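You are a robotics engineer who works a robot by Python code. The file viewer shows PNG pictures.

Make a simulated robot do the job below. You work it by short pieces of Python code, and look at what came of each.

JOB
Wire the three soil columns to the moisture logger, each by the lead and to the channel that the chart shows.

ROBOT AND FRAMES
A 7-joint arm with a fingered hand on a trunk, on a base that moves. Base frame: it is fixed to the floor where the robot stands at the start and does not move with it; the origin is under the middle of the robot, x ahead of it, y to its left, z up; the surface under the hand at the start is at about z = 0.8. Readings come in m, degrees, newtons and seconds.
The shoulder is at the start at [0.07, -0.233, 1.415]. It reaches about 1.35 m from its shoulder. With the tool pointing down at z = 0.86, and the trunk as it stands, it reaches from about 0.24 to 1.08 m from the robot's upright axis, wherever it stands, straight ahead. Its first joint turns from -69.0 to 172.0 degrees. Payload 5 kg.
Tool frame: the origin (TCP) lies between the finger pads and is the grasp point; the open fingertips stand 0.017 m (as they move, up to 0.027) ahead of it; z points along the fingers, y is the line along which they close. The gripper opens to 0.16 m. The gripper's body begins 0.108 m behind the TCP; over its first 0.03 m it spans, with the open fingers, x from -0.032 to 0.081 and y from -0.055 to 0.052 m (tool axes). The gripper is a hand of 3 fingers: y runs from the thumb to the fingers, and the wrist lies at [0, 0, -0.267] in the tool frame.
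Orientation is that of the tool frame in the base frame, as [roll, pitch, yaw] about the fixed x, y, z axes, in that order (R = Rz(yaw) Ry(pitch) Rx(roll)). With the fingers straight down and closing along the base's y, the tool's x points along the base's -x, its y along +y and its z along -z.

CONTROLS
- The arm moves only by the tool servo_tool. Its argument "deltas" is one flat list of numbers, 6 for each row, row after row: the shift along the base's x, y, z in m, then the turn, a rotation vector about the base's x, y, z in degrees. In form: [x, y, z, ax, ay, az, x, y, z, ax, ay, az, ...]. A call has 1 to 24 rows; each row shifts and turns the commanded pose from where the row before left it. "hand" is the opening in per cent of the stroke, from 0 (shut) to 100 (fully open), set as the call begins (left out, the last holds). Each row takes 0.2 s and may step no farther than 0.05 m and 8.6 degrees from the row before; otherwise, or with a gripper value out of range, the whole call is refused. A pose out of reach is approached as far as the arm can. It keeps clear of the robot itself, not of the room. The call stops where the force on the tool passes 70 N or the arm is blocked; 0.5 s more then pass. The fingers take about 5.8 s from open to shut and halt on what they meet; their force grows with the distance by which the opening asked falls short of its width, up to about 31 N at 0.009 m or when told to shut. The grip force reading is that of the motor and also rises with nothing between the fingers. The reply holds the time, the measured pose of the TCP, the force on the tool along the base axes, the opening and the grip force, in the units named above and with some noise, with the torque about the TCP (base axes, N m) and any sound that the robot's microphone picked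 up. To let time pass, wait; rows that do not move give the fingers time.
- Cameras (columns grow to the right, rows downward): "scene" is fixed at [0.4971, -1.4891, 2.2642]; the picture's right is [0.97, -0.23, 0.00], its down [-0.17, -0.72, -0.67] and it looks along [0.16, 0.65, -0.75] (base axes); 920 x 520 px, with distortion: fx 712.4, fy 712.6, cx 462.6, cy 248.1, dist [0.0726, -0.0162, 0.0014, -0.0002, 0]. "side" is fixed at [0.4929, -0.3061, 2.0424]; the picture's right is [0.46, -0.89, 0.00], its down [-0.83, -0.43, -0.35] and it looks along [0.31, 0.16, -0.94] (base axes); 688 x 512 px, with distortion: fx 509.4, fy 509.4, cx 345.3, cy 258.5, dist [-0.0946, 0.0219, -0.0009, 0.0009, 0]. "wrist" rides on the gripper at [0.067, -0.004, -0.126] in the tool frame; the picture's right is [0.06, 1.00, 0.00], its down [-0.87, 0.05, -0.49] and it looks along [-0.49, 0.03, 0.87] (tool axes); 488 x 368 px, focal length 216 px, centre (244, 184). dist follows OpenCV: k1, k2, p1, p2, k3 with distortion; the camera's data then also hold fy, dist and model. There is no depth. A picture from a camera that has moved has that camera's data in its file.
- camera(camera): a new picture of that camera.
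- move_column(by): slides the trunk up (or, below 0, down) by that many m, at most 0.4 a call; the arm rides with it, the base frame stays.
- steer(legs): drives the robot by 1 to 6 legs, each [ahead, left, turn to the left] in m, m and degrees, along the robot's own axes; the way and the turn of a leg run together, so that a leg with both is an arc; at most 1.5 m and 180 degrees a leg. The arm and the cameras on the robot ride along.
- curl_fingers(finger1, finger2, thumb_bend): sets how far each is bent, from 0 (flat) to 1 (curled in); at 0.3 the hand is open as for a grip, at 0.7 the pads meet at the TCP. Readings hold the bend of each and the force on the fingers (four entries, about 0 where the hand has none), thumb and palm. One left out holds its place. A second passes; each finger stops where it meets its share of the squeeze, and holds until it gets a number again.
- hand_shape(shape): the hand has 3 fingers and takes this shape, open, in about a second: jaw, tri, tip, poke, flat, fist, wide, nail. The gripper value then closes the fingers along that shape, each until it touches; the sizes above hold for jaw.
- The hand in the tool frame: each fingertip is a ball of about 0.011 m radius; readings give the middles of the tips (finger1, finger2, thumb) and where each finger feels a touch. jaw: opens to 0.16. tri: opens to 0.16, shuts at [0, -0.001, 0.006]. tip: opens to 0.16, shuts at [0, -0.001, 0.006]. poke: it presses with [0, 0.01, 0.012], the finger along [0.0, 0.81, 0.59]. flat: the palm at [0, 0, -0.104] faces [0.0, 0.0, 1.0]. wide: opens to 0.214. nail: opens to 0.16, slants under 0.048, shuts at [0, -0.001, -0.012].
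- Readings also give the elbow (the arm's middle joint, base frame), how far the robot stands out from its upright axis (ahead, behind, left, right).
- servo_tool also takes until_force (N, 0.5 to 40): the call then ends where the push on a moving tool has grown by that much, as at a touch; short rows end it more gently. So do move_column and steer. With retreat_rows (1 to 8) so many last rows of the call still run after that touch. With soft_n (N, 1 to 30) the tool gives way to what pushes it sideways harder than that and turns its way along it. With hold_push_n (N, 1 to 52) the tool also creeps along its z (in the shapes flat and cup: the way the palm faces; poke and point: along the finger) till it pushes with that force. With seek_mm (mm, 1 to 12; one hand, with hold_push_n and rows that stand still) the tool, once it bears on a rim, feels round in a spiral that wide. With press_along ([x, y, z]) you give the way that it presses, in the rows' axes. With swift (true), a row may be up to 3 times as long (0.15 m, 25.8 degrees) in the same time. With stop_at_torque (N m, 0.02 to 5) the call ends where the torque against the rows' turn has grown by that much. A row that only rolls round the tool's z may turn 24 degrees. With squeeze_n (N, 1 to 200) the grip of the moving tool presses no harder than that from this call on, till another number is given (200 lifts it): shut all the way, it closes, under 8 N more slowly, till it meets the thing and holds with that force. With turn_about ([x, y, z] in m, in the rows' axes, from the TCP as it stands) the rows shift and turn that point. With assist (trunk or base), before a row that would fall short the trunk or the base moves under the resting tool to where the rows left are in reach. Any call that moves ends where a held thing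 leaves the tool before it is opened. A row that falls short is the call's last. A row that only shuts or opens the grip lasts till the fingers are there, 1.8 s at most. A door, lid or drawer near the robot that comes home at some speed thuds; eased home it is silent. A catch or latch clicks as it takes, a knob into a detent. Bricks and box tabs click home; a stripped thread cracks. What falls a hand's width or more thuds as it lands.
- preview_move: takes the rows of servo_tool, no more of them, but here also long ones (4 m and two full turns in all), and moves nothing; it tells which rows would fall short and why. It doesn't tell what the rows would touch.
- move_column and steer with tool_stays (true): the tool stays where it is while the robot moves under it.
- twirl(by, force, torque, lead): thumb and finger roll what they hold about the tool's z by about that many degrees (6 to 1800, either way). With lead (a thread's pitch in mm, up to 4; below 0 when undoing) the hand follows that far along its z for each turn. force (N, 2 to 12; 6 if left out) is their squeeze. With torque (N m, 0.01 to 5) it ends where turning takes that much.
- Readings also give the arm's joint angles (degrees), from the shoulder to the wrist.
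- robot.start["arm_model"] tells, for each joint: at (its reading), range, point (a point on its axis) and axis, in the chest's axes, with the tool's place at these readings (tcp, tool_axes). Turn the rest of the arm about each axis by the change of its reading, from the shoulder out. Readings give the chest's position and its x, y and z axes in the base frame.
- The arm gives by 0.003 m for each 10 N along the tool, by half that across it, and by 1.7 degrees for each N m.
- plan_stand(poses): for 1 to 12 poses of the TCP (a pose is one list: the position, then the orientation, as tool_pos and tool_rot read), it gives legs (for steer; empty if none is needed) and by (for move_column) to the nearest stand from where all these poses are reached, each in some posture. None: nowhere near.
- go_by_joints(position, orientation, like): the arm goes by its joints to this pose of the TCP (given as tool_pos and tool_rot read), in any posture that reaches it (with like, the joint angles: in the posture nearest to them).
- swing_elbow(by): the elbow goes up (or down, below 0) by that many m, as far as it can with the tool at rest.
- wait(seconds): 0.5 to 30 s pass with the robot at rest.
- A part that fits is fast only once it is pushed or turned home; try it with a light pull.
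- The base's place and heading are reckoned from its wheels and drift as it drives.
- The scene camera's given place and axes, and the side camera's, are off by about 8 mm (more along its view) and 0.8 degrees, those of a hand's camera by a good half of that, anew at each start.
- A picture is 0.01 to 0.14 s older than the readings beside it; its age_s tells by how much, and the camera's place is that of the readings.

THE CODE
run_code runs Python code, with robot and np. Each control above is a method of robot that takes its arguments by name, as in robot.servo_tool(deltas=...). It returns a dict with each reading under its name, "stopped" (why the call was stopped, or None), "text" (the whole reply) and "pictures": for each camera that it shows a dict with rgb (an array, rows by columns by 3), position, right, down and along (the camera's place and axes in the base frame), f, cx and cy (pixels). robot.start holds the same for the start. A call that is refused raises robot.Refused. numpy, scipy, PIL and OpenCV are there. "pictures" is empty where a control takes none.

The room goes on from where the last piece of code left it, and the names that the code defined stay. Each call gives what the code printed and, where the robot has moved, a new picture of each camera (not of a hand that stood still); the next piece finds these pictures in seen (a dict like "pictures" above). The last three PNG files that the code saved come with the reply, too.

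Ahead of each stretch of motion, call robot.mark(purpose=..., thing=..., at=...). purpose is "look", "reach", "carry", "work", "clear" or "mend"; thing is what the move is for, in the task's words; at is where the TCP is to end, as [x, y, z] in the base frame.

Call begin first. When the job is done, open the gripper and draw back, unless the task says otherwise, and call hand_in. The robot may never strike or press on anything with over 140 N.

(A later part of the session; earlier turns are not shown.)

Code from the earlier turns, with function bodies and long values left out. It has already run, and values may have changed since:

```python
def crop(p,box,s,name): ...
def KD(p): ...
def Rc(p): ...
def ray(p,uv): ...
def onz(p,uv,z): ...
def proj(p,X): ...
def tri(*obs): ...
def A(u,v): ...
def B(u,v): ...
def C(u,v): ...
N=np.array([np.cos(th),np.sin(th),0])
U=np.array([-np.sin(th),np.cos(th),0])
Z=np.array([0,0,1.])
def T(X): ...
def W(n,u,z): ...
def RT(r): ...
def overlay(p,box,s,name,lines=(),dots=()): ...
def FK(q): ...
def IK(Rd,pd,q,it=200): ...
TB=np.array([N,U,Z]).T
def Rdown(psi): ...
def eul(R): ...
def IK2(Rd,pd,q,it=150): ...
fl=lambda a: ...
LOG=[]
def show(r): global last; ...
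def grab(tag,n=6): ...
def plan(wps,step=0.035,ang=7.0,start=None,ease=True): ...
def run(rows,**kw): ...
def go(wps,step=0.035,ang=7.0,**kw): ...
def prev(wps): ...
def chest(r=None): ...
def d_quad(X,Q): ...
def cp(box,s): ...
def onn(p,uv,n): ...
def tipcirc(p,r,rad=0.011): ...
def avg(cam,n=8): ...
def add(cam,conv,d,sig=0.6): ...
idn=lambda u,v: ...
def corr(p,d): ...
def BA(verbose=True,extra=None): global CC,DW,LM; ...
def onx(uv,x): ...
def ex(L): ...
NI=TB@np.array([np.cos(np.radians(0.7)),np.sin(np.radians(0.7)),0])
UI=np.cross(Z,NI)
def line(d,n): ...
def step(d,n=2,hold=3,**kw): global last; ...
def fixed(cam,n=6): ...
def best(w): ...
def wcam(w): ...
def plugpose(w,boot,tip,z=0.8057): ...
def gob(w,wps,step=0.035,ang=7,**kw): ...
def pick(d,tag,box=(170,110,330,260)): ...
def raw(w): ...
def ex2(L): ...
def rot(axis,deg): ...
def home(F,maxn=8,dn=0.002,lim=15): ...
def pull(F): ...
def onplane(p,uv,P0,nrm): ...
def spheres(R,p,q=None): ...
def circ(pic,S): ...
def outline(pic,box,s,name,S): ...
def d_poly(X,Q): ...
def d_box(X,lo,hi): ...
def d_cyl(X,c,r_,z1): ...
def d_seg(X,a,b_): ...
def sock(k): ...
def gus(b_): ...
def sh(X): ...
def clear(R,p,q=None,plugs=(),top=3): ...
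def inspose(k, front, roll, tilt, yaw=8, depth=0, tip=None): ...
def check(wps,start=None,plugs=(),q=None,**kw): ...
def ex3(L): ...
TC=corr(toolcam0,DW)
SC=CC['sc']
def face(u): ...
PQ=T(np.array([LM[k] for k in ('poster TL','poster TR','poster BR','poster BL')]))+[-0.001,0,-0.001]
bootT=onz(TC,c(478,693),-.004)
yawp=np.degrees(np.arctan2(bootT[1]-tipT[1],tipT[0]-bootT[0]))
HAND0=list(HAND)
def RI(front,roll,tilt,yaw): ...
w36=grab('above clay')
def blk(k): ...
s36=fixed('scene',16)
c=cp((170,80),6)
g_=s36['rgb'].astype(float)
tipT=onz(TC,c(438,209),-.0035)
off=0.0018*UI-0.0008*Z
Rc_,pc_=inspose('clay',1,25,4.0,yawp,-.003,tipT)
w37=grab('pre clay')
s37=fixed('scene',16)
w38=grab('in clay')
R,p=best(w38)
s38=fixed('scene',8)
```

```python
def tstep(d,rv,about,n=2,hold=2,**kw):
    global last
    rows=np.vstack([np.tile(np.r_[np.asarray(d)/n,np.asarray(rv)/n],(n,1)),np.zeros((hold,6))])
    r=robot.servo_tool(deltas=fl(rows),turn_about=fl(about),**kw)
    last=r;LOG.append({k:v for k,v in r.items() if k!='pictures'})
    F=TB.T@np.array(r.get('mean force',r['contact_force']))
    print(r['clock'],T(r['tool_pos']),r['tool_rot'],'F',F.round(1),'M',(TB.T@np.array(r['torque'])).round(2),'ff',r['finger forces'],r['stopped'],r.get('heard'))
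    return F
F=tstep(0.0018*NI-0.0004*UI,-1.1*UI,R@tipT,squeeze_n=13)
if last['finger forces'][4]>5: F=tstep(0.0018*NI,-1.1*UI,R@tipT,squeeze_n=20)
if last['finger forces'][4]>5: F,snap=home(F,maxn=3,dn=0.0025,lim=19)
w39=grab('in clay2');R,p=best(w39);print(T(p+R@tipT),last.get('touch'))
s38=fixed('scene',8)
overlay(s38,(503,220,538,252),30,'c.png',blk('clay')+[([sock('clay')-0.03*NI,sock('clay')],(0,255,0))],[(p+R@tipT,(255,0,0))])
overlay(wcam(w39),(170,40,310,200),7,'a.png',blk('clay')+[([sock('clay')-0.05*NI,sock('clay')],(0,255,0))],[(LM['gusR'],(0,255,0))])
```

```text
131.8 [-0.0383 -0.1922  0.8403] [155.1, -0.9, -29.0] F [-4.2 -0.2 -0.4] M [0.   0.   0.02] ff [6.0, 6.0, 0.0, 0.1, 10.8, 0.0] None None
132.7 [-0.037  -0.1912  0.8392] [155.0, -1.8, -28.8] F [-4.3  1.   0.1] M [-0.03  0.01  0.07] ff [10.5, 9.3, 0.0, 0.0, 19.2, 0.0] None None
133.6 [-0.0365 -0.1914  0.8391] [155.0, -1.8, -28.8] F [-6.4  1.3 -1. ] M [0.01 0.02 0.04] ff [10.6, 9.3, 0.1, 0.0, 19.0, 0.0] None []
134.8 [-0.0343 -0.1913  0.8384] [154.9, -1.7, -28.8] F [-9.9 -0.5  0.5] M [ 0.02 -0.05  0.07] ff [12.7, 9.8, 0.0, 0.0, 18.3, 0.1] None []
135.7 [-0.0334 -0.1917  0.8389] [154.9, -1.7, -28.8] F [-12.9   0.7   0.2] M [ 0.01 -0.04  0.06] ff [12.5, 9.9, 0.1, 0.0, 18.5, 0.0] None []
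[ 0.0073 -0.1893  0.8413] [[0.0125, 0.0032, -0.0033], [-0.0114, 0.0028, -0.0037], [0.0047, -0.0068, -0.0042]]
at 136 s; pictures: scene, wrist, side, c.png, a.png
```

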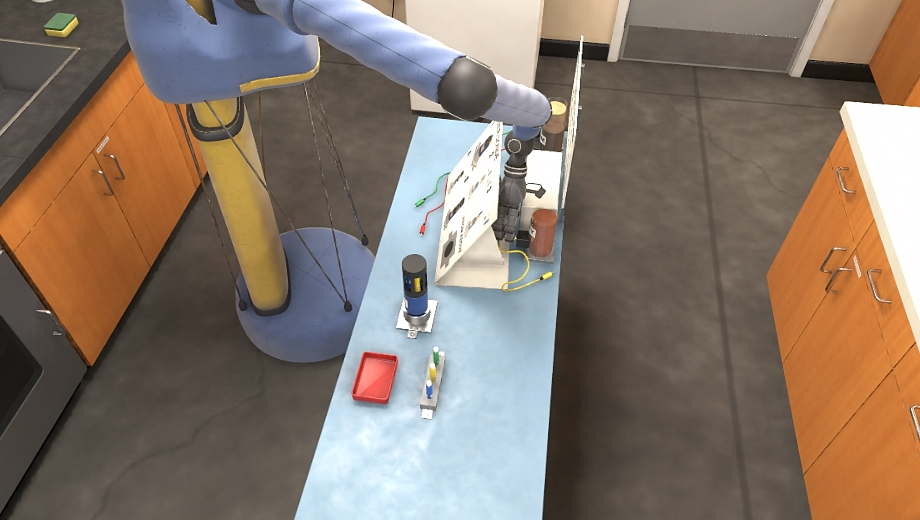

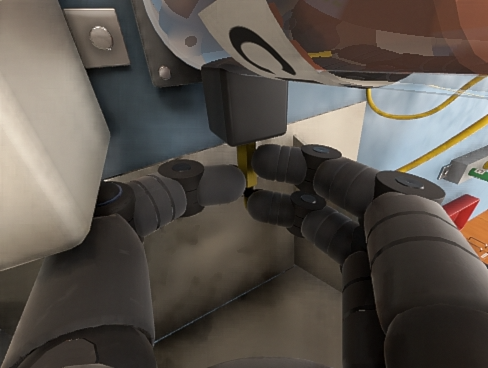

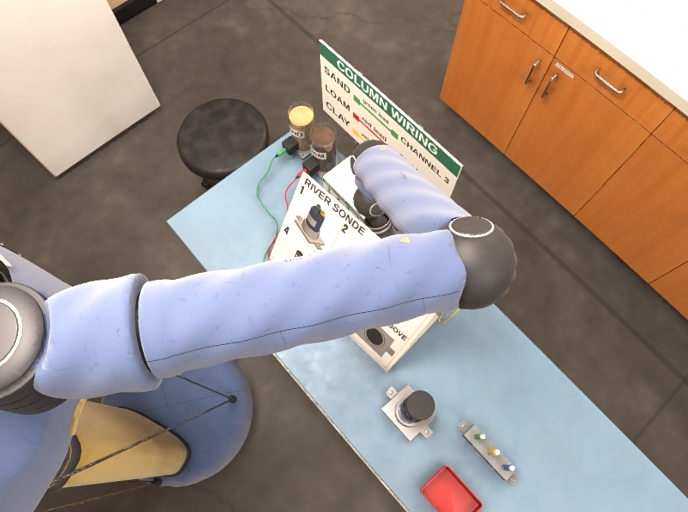

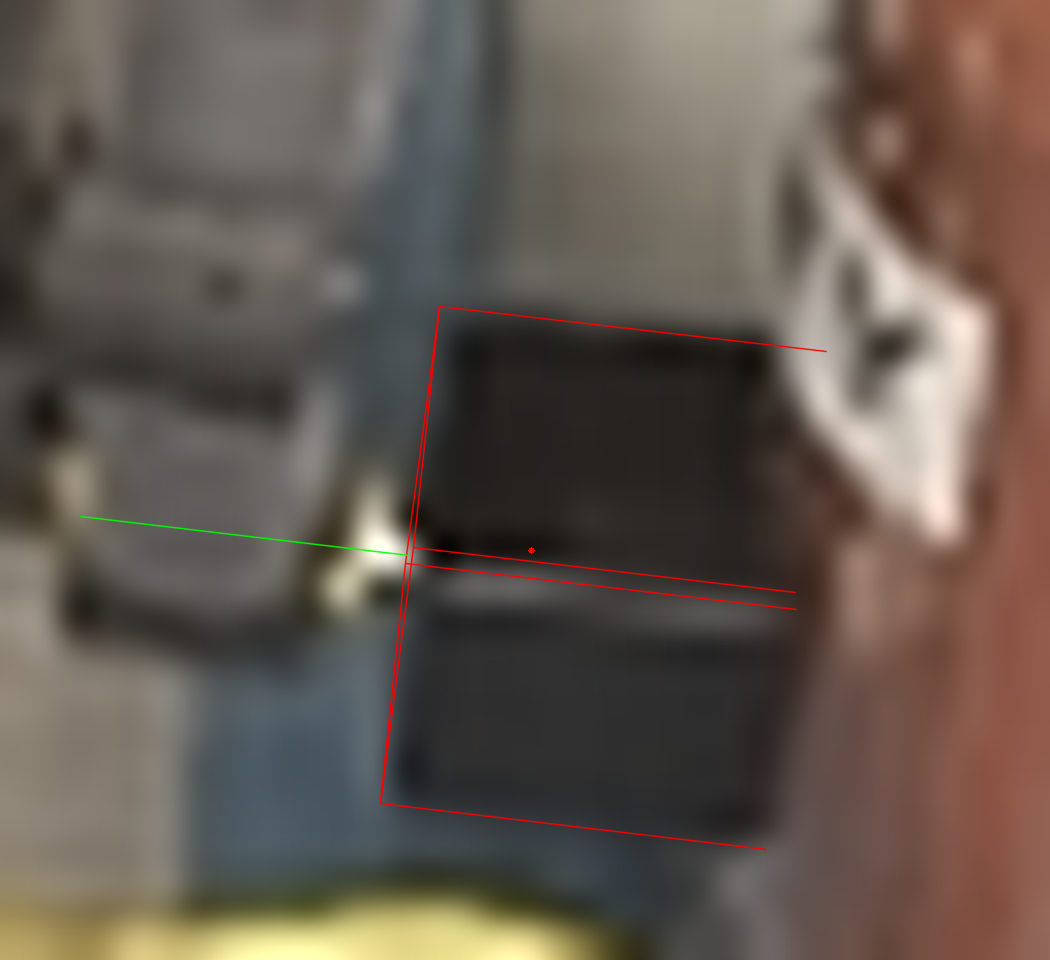

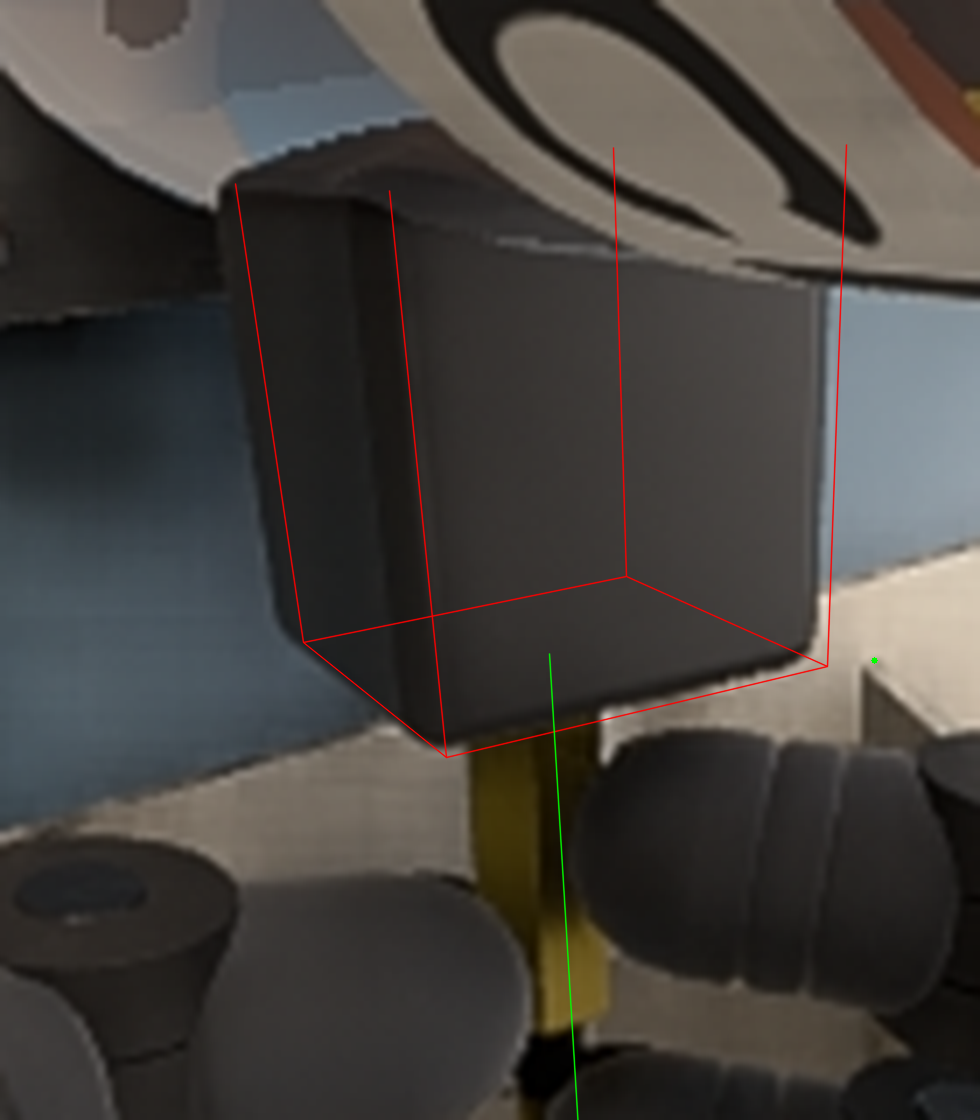

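```python
def home(F,maxn=8,dn=0.002,lim=24):
    snap=False
    for i in range(maxn):
        F0=F[0];was=snap
        F=step((0.0013 if snap else dn)*NI+np.clip(F[1]*0.00025,-.0008,.0008)*UI+np.clip(F[2]*0.00025,-.0008,.0008)*Z,n=1 if snap else 2,hold=2)
        snap|='snap' in last['text']
        if (was and F[0]<F0-2) or F[0]<-lim or last['stopped'] or last['finger forces'][4]<3: break
    return F,snap
def pull(F):
    F=step(-(2.0-F[0])/2450*NI,n=3)
    if F[0]<1.0: F=step(-(2.2-F[0])/3600*NI,n=1)
    return F
F,snap=home(F,maxn=5)
w40=grab('home clay');R,p=best(w40);print(T(p+R@tipT),last.get('touch'),snap)
s38=fixed('scene',8)
overlay(s38,(503,220,538,252),30,'c.png',blk('clay')+[([sock('clay')-0.03*NI,sock('clay')],(0,255,0))],[(p+R@tipT,(255,0,0))])
```

```text
136.6 [-0.0292 -0.1917  0.8386] [154.9, -1.7, -28.8] F [-10.4  -0.2   0.4] M [ 0.01 -0.09  0.04] ff [13.0, 9.9, 0.0, 0.0, 18.2, 0.0] None ['heard: snap']
137.3 [-0.0292 -0.192   0.839 ] [154.9, -1.6, -28.8] F [-11.4   0.8  -1.1] M [-0.    0.01  0.05] ff [11.7, 9.8, 0.0, 0.0, 19.2, 0.0] None []
138.0 [-0.0289 -0.1918  0.8386] [154.9, -1.6, -28.8] F [-14.7  -0.5  -0.2] M [ 0.05 -0.09  0.07] ff [13.0, 11.0, 0.0, 0.0, 18.5, 0.1] None []
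[ 0.0114 -0.1892  0.8407] [[0.0123, 0.0028, -0.0041], [-0.0109, 0.0029, -0.0045], [0.004, -0.0059, -0.0038]] True
at 138 s; pictures: scene, wrist, side, c.png
```

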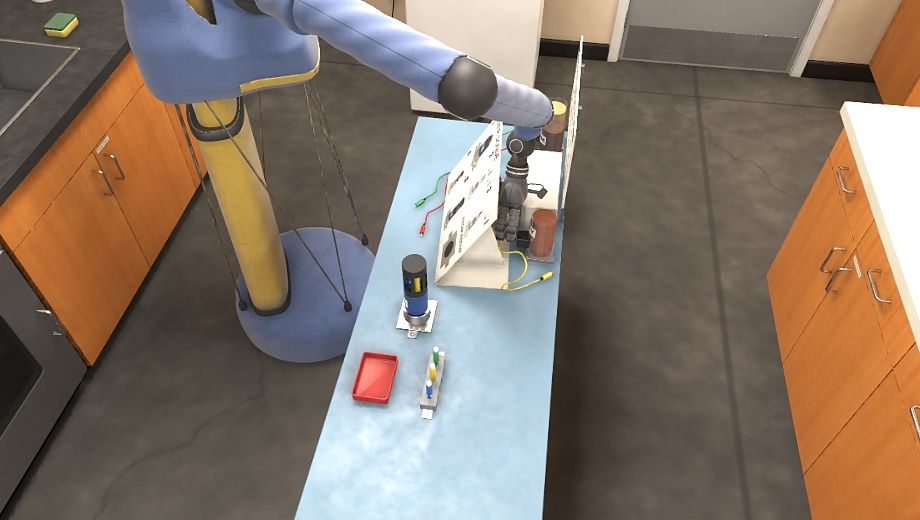

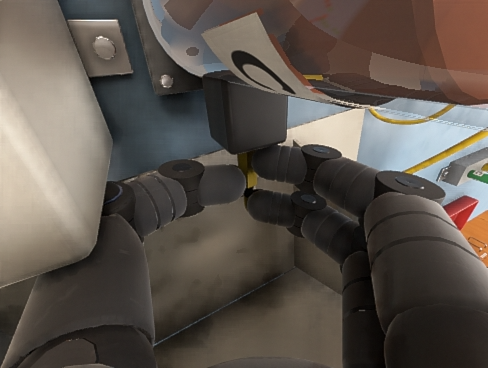

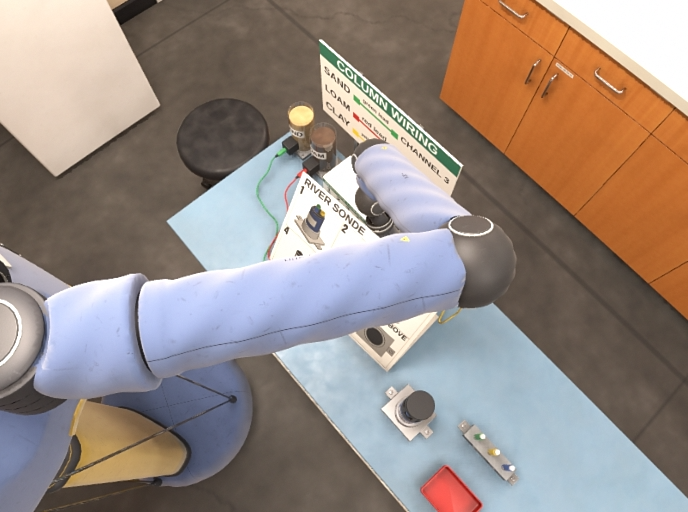

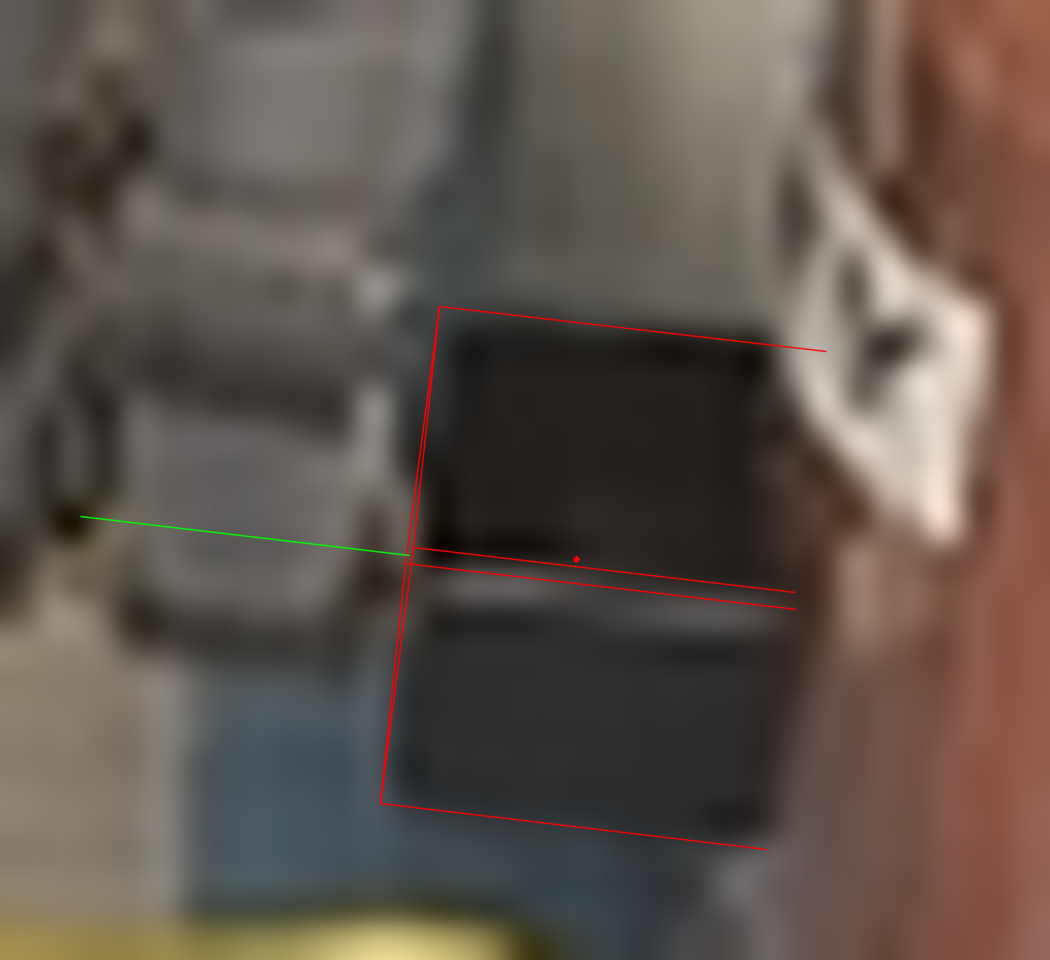

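```python
F=pull(F)
R,p=RT(last)
def openhand(g):
    H=[]
    for a,b_,r_,nm in HAND0:
        if nm in('thumb','f+1','f-1'):
            s=-1 if nm=='thumb' else 1;k=lambda v:(v[0],v[1]+s*g*(1 if v[2]>-0.03 else .55 if v[2]>-.08 else 0),v[2]);a,b_=k(a),k(b_)
        H.append((a,b_,r_,nm))
    return H
HAND=openhand(0.009)
sn=fixed('scene');c=cp((405,165),11);crop(sn,(405,165,460,250),11,'b.png')
a=onz(SC,c(213,645),.8057);b_=onz(SC,c(168,805),.8057);ar=(b_-a)/np.linalg.norm(b_-a);psir=np.degrees(np.arctan2(ar@U,ar@N))%360;print(T(a),T(b_),psir)
rB=(a+b_)/2-0.015*ar
wpx=[(p-0.022*R[:,2]-0.004*NI,R),(W(-.026,-.17,.905),RI(1,17,4,5)),(W(-.005,-.15,.96),RI(1,8,2,3)),(W(-.015,-.14,1.07),Rdown(352)),(W(-.10,-.14,1.105),Rdown(335)),(W(-.22,-.15,1.02),Rdown(305)),(W(-.27,-.16,.90),Rdown(277)),(np.r_[rB[:2],0.84]-0.004*N,Rdown(psir))]
check(wpx,plugs=('clay',));prev(wpx)
for ro in (0,2):
  for dn in (0,-.003):
    for g_ in (.009,.007,0):
      HAND=openhand(g_);print(ro,dn,g_,clear(rot(U,-ro)@rot(np.cross(Z,ar),2)@Rdown(psir),np.r_[rB[:2],0.799]+dn*N)[:2])
HAND=openhand(.009)
```

```text
139.3 [-0.0291 -0.1914  0.8385] [155.0, -1.8, -28.8] F [-0.9 -3.  -0.2] M [ 0.01 -0.06  0.03] ff [13.3, 10.0, 0.1, 0.0, 18.3, 0.1] None []
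140.2 [-0.0293 -0.1916  0.8382] [155.0, -1.8, -28.8] F [ 4.9 -3.2 -0.2] M [0.03 0.03 0.01] ff [13.2, 8.9, 0.0, 0.0, 18.4, 0.0] None []
[-0.2683 -0.1465  0.8057] [-0.2687 -0.2035  0.8057] 269.60328184702115
{'logger': (-0.1, 'thumb', [-0.029, -0.192, 0.838]), 'blocks': (2.2, 'f+1', [-0.029, -0.192, 0.838]), 'plug clay': (3.8, 'f+1', [-0.029, -0.192, 0.838]), 'cols': (8.8, 'cam', [-0.029, -0.192, 0.838]), 'poster': (4.0, 'box', [-0.022, -0.166, 0.916]), 'gusR': (18.6, 'f-1', [-0.029, -0.192, 0.838]), 'table': (18.7, 'thumb', [-0.029, -0.192, 0.838]), 'chart': (17.3, 'cam', [-0.005, -0.15, 0.959])} [  82.   76. -129.  130.  -52.  -30.  -23.]
every row is in reach
fingertips at the last pose, as now bent (base frame): [[0.691, -0.112, 0.852], [0.703, -0.084, 0.853], [0.72, -0.107, 0.854]]
0 0 0.009 [(-7.2, 'poster', 'thumb'), (-3.2, 'table', 'f+1')]
0 0 0.007 [(-6.3, 'poster', 'thumb'), (-3.2, 'table', 'f+1')]
0 0 0 [(-3.2, 'table', 'f+1'), (-3.0, 'poster', 'thumb')]
0 -0.003 0.009 [(-4.7, 'poster', 'thumb'), (-3.2, 'table', 'f+1')]
0 -0.003 0.007 [(-3.7, 'poster', 'thumb'), (-3.2, 'table', 'f+1')]
0 -0.003 0 [(-3.2, 'table', 'f+1'), (-0.4, 'poster', 'thumb')]
2 0 0.009 [(-4.5, 'poster', 'thumb'), (-3.9, 'table', 'f+1')]
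2 0 0.007 [(-3.9, 'table', 'f+1'), (-3.5, 'poster', 'thumb')]
2 0 0 [(-3.6, 'table', 'f+1'), (-0.3, 'poster', 'thumb')]
2 -0.003 0.009 [(-3.9, 'table', 'f+1'), (-1.9, 'poster', 'thumb')]
2 -0.003 0.007 [(-3.9, 'table', 'f+1'), (-0.9, 'poster', 'thumb')]
2 -0.003 0 [(-3.6, 'table', 'f+1'), (2.3, 'poster', 'thumb')]
at 140 s; pictures: scene, wrist, side, b.png
```

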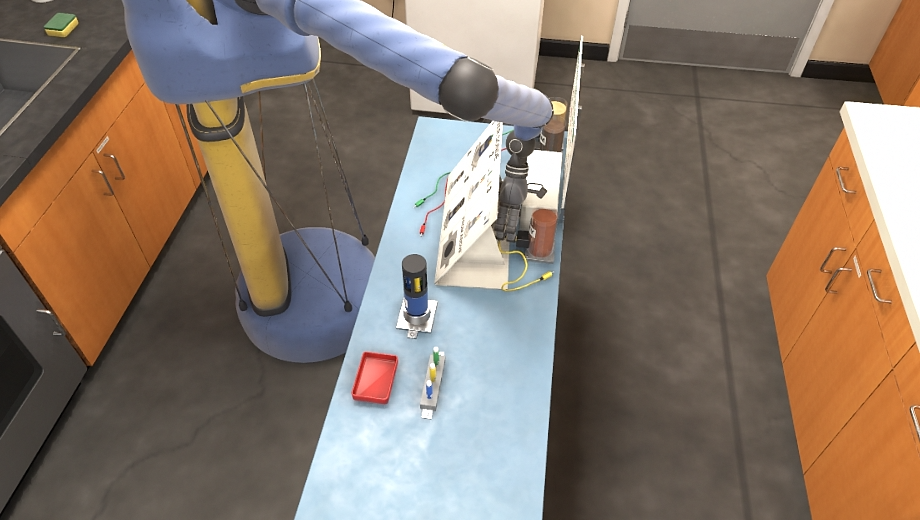

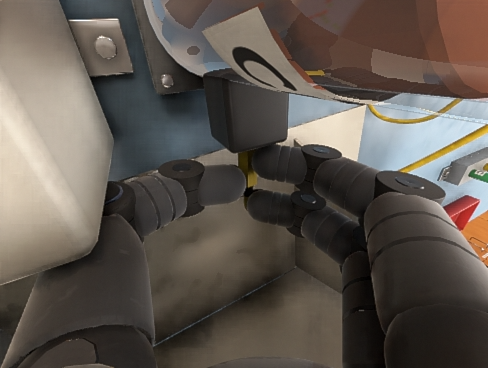

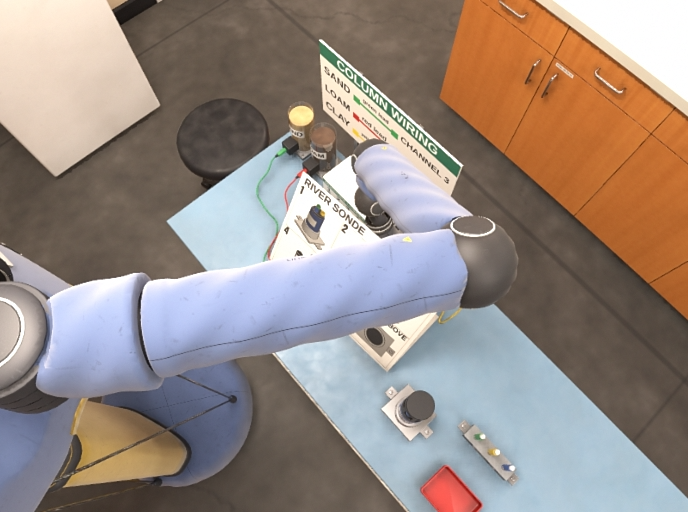

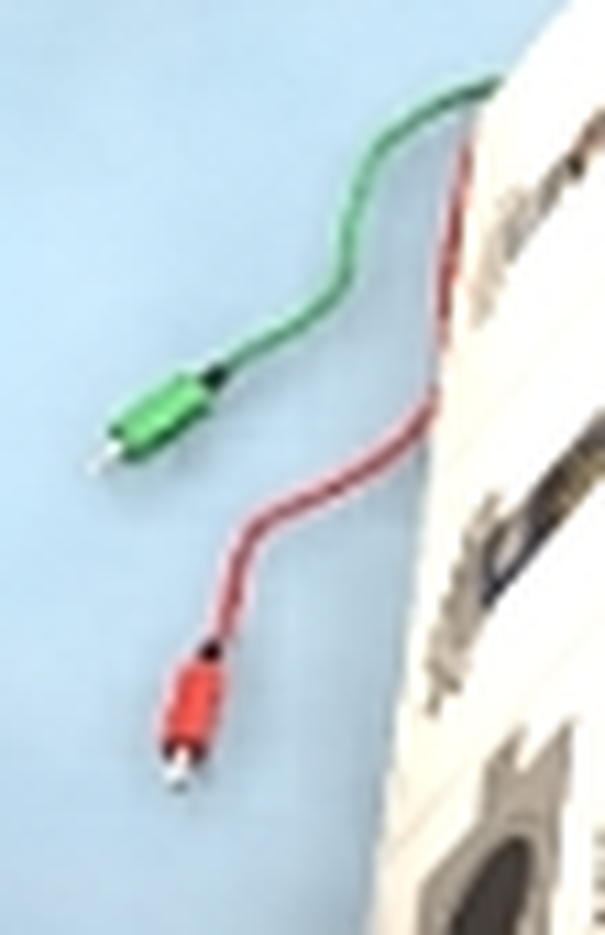

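```python
HAND=openhand(.007)
Rr_=rot(U,-3)@rot(np.cross(Z,ar),2)@Rdown(psir)
wpx=[(p-0.022*R[:,2]-0.005*NI,rot(UI,1.5)@R),(W(-.028,-.172,.895),RI(1,15,7,4)),(W(-.008,-.15,.95),RI(1,8,3,3)),(W(-.015,-.14,1.07),Rdown(352)),(W(-.10,-.14,1.105),Rdown(335)),(W(-.225,-.15,1.02),Rdown(305)),(W(-.275,-.16,.90),Rdown(277)),(np.r_[rB[:2],0.838]-0.004*N,Rr_)]
check(wpx,plugs=('clay',))
robot.mark(purpose='clear',thing='yellow lead',at=fl(wpx[2][0]))
r=run(line(0.001*NI-0.0005*UI,1),hand=12)
if r['finger_gap']<0.015: r=run(np.zeros((1,6)))
rows1=plan(wpx[:3],step=0.012,ang=3)[0]
r=run(rows1)
if not r['stopped']:
    robot.mark(purpose='reach',thing='red lead',at=fl(np.r_[rB[:2],0.799]))
    r=go(wpx[3:],step=0.03,ang=8)
w41=grab('hover rB');crop(w41,(190,70,310,190),8,'a.png')
s41=fixed('scene');crop(s41,(485,210,575,300),11,'c.png');outline(s41,(385,160,475,250),11,'b.png',spheres(*best(w41)))
```

```text
{'logger': (0.1, 'thumb', [-0.029, -0.192, 0.838]), 'blocks': (1.9, 'f+1', [-0.029, -0.192, 0.838]), 'plug clay': (2.0, 'f+1', [-0.029, -0.192, 0.838]), 'cols': (8.8, 'cam', [-0.029, -0.192, 0.838]), 'poster': (9.7, 'box', [-0.025, -0.168, 0.904]), 'gusR': (19.6, 'f-1', [-0.029, -0.192, 0.838]), 'table': (19.6, 'thumb', [-0.029, -0.192, 0.838]), 'chart': (17.8, 'cam', [-0.008, -0.151, 0.947])} [  81.   79. -129.  131.  -48.  -33.  -27.]
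t 141.5 T [-0.0302 -0.193   0.8394] rot [155.0, -1.8, -28.9] F(n,u,z) [ 0.5  0.3 -0.5] gap 0.019 grip 0.1 stop None
   q [86.6, 53.5, -126.1, 100.2, -76.6, -16.0, -99.8] ff [0.1, 0.1, 0.0, 0.0, 0.0, 0.0] {"joints allow a turn about the tool's z of": [270.0, -70.0]}
t 144.6 T [-0.0082 -0.1493  0.9501] rot [171.9, 2.6, -23.8] F(n,u,z) [-0.8  0.9  0.2] gap 0.019 grip 0.0 stop None
   q [96.1, 63.8, -119.6, 106.4, -74.7, -5.4, -113.5] ff [0.1, 0.0, 0.1, 0.0, 0.1, 0.0] {"joints allow a turn about the tool's z of": [280.0, -60.0]}
t 150.0 T [-0.2764 -0.1582  0.8391] rot [-177.2, 1.9, -111.9] F(n,u,z) [-0.2 -0.3  0.3] gap 0.019 grip 0.1 stop None
   q [81.7, 77.5, -129.6, 132.1, -48.7, -33.4, -24.5] ff [0.0, 0.0, 0.0, 0.0, 0.0, 0.0] {"joints allow a turn about the tool's z of": [190.0, -140.0]}
at 150 s; pictures: scene, wrist, side, a.png, c.png, b.png
```

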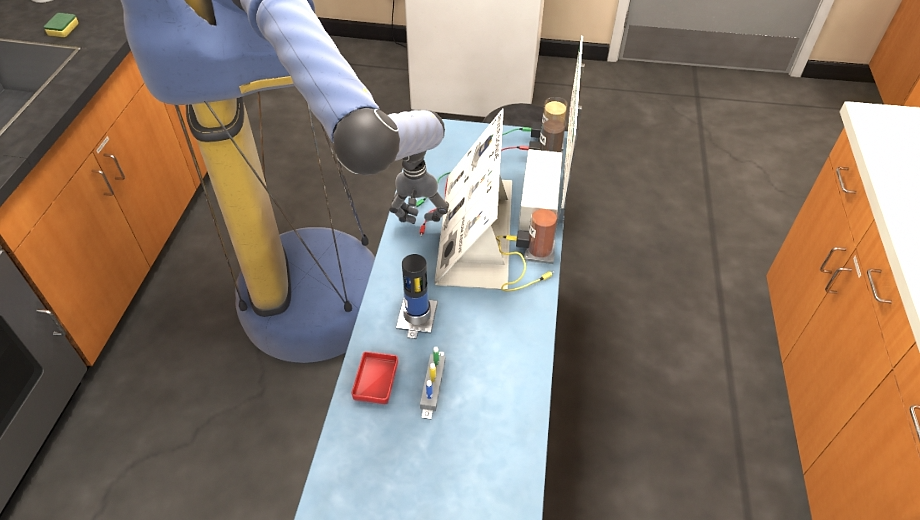

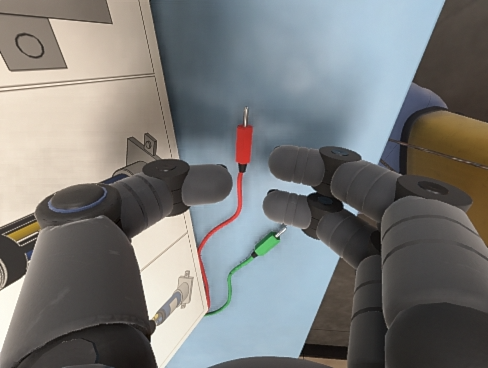

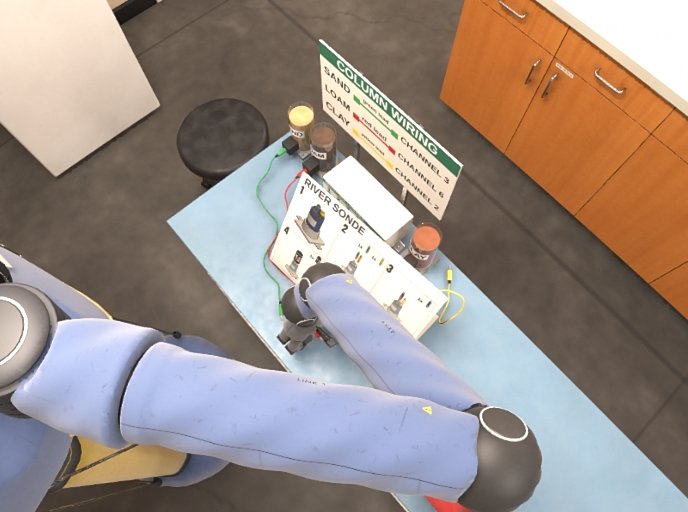

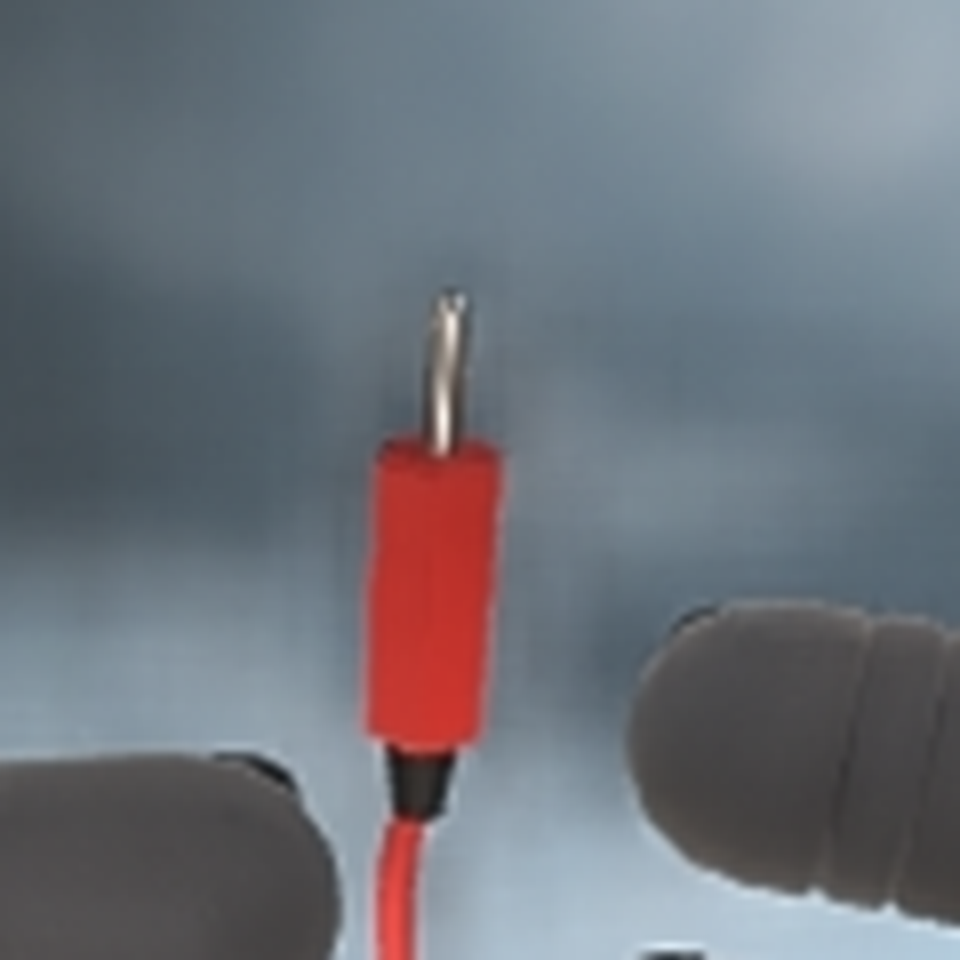

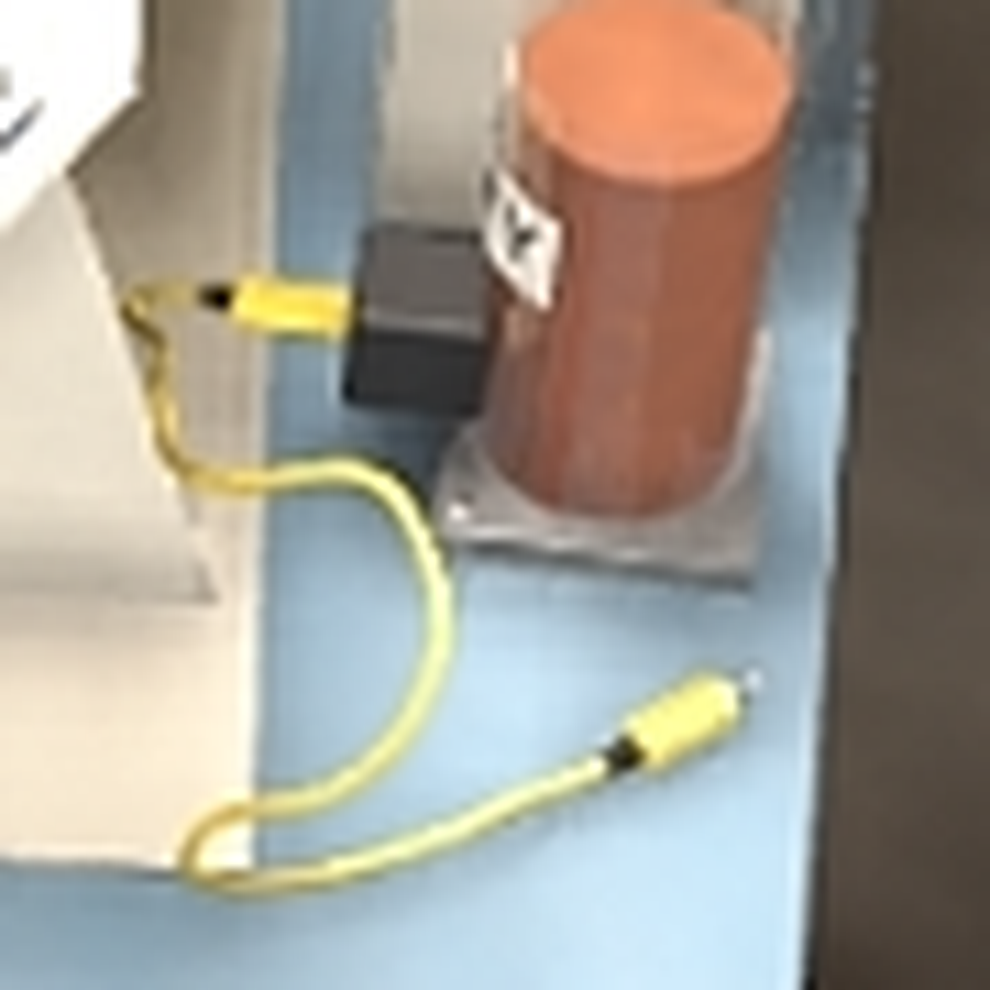

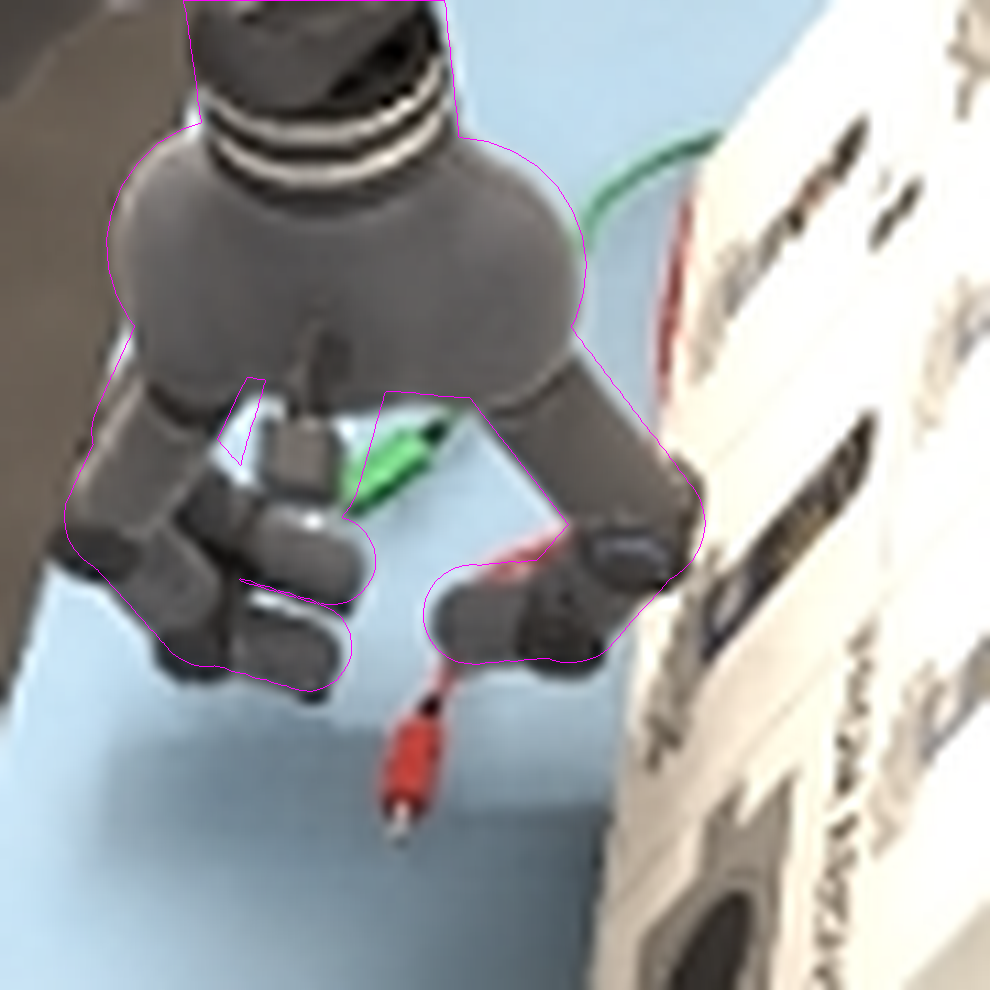

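```python
c=cp((190,70),8);cw=wcam(w41)
g={k:onz(cw,c(*uv),z) for k,(uv,z) in {'boot':((417,815),.8057),'rear':((424,755),.812),'front':((441,452),.8057),'tip':((453,288),.8057)}.items()}
ax=g['tip']-g['boot'];print(np.linalg.norm(ax));ax/=np.linalg.norm(ax);psi=np.degrees(np.arctan2(ax@U,ax@N))%360
rear=np.mean([g['boot']+0.009*ax,g['rear'],g['front']-0.0285*ax,g['tip']-0.0418*ax],0);print(psi,T(rear))
e=[T(onz(cw,uv,.804)) for uv in [(151,5),(180,158)]];print(e,[np.interp(x[1],[PQ[2,1],PQ[3,1]],[PQ[2,0],PQ[3,0]]) for x in e])
Rk=rot(ax,2.5)@rot(np.cross(Z,ax),2)@Rdown(psi);print(TB.T@Rk)
gp=rear+0.001*ax+0.002*Rk[:,1]
print(clear(Rk,np.r_[gp[:2],0.7995]))
r=gob(w41,[(np.r_[gp[:2],0.8035],Rk)],step=0.011,until_force=3)
w42=grab('at rB');crop(w42,(170,80,330,230),6,'a.png')
s41=fixed('scene');outline(s41,(385,170,475,260),11,'b.png',spheres(*best(w42)))
```

```text
0.051587878622469094
269.7724660332442 [-0.27   -0.1532  0.8073]
[array([-0.2115, -0.2465,  0.804 ]), array([-0.2194, -0.1507,  0.804 ])] [np.float64(-0.20872255823157906), np.float64(-0.21732157426426593)]
[[-0.0024 -0.999   0.0437]
 [-0.9994  0.004   0.0347]
 [-0.0349 -0.0436 -0.9984]]
[(-3.5, 'table', 'f+1'), (0.0, 'poster', 'thumb'), (98.0, 'gusR', 'thumb')]
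t 152.1 T [-0.2694 -0.1539  0.8007] rot [-177.2, 1.9, -111.9] F(n,u,z) [ 0.  -0.9  0.1] gap 0.019 grip 0.0 stop None
   q [72.3, 75.5, -123.1, 128.3, -45.6, -34.3, -27.1] ff [0.0, 0.0, 0.0, 0.1, 0.1, 0.1] {"joints allow a turn about the tool's z of": [200.0, -140.0]}
at 152 s; pictures: scene, wrist, side, a.png, b.png
```

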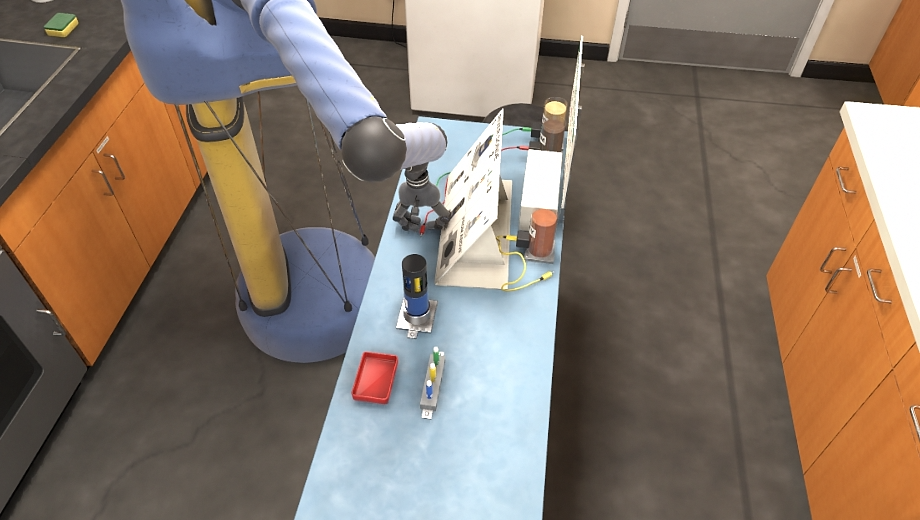

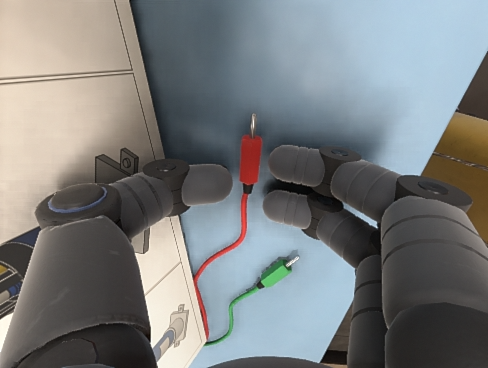

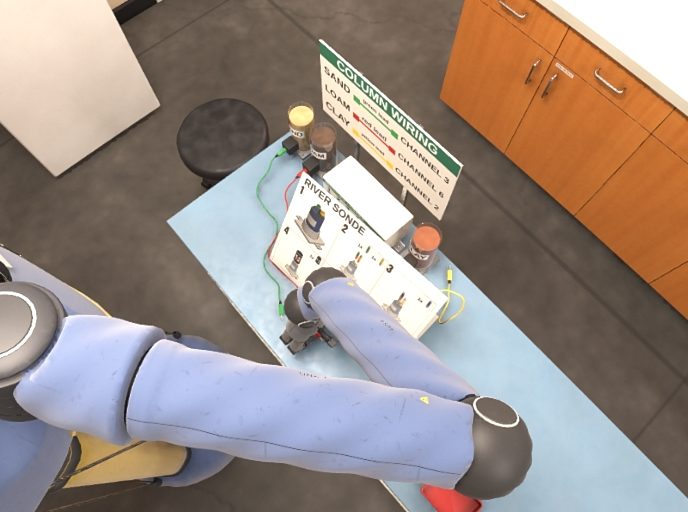

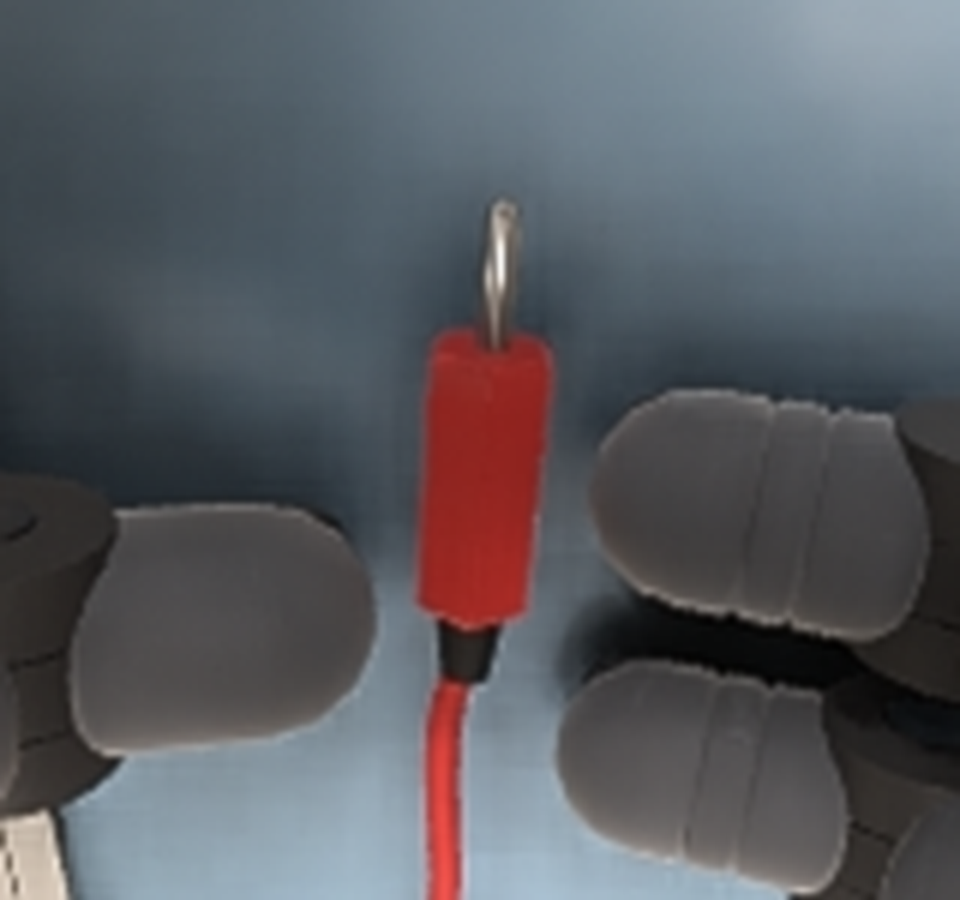

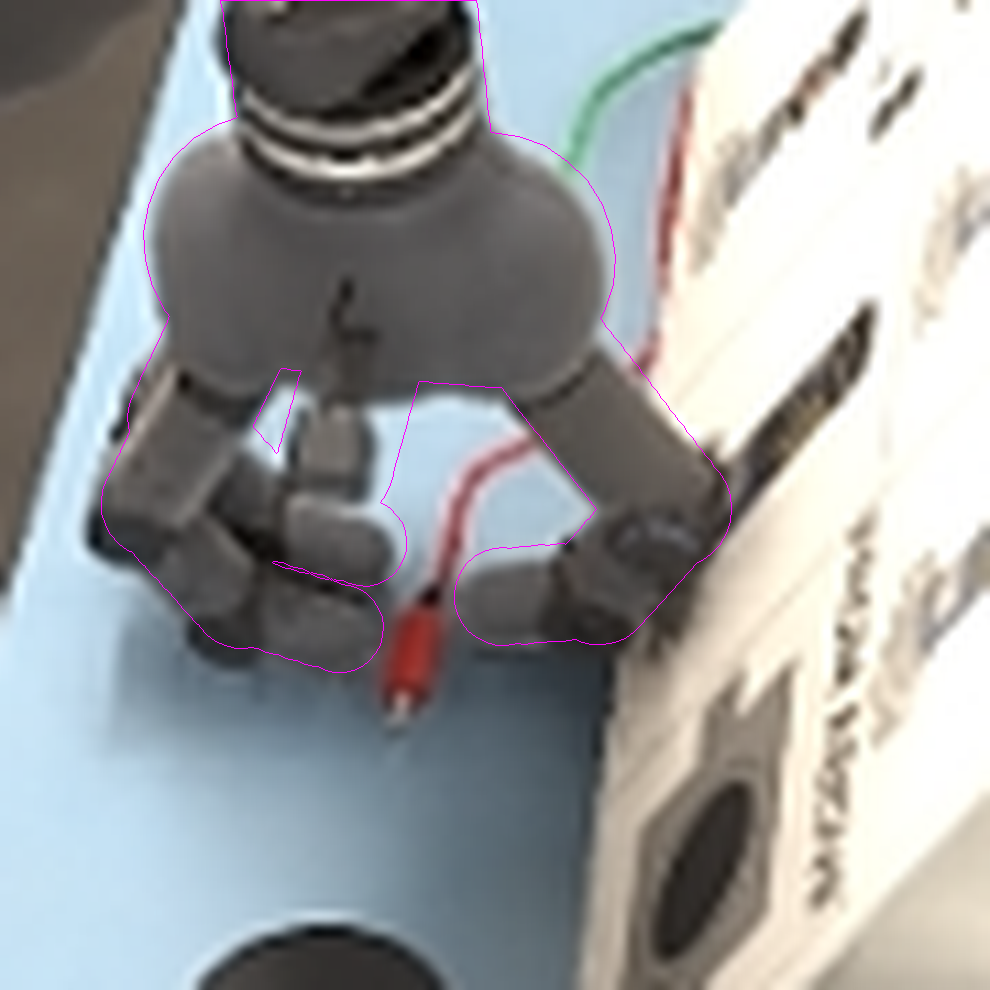

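```python
c=cp((170,80),6);cw=wcam(w42);R,p=best(w42)
g={k:onz(cw,c(*uv),z) for k,(uv,z) in {'boot':((464,676),.8057),'rear':((470,629),.812),'front':((494,347),.8057),'tip':((505,198),.8057)}.items()}
print({k:(R.T@(v-p)).round(4) for k,v in g.items()},p[2])
rear=np.mean([g['boot']+0.009*ax,g['rear'],g['front']-0.0285*ax,g['tip']-0.0418*ax],0)
d=rear+0.0012*ax+0.002*R[:,1]-p;d[2]=0;print(R.T@d)
def pick(d,tag,box=(170,110,330,260),rv=(0,0,0),up=0.032*Z):
    r=run(np.vstack([np.r_[d-0.0005*Z,rv],line(-0.005*Z,4)]),until_force=2.5);print(last.get('touch'))
    r=run(np.zeros((6,6)),hand=0,squeeze_n=5,hold_push_n=3)
    wa=grab('grip '+tag,4);print(last['fingertips']);crop(wa,box,6,'a.png')
    if min(last['finger forces'][4],max(last['finger forces'][:2]))<1: return wa,None
    r=run(line(up,4))
    wb=grab('lift '+tag,4);print(last['fingertips']);crop(wb,box,6,'b.png')
    return wa,wb
w43,w44=pick(d,'rB',(170,80,330,230),rv=-1.7*ax,up=0.032*Z-0.004*N)
```

```text
{'boot': array([-0.0104, -0.0006, -0.0041]), 'rear': array([-0.0008, -0.0008, -0.0107]), 'front': array([ 0.0268, -0.0006, -0.0053]), 'tip': array([ 0.0405, -0.0008, -0.0058])} 0.8012641229162469
[ 0.0001  0.0016 -0.0001]
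t 153.6 T [-0.271  -0.1548  0.8   ] rot [-179.0, 2.0, -112.1] F(n,u,z) [-1.2  0.5  1.4] gap 0.0193 grip 0.0 stop stopped in row 5: the force on the tool changed by as much as was asked; the commanded pose now lies on the row's line, as far along as the tool got
   q [72.4, 75.3, -122.8, 127.6, -46.6, -32.0, -26.8] ff [1.2, 0.0, 0.1, 0.1, 0.8, 0.0] {'touch': [[0.0188, 0.0172, -0.0008], None, [-0.0008, -0.0788, -0.0471]], "joints allow a turn about the tool's z of": [200.0, -140.0], 'stopped in row 5': "the force on the tool changed by as much as was asked; the commanded pose now lies on the row's line, as far along as the tool got"}
[[0.0188, 0.0172, -0.0008], None, [-0.0008, -0.0788, -0.0471]]
t 156.6 T [-0.2711 -0.154   0.7985] rot [-179.1, 2.0, -112.1] F(n,u,z) [-0.7 -0.7  2.1] gap 0.0039 grip 4.6 stop None
   q [72.3, 75.2, -122.6, 127.5, -46.7, -31.8, -26.7] ff [2.8, 1.6, 0.1, 0.0, 4.1, 0.1] {'mean force': [0.14, -0.24, 3.11], 'touch': [[0.0141, 0.004, -0.0066], [-0.011, 0.003, -0.0083], [0.0004, -0.0051, -0.0083]], "joints allow a turn about the tool's z of": [200.0, -140.0]}
[[0.0155, 0.0118, -0.012], [-0.0145, 0.01, -0.0121], [0.0, -0.0143, -0.0131]]
t 157.8 T [-0.2769 -0.1544  0.8305] rot [-179.1, 2.1, -112.0] F(n,u,z) [-0.7  0.4  0.4] gap 0.0034 grip 5.3 stop None
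   q [74.2, 77.6, -121.1, 130.8, -50.9, -31.5, -24.7] ff [1.8, 1.7, 0.1, 0.0, 3.1, 0.0] {'touch': [[0.0135, 0.003, -0.0073], [-0.0102, 0.0023, -0.0037], [0.0031, -0.0058, -0.0051]], "joints allow a turn about the tool's z of": [190.0, -140.0]}
[[0.0146, 0.0114, -0.0114], [-0.0145, 0.01, -0.0121], [0.0, -0.0143, -0.0131]]
at 158 s; pictures: scene, wrist, side, a.png, b.png
```

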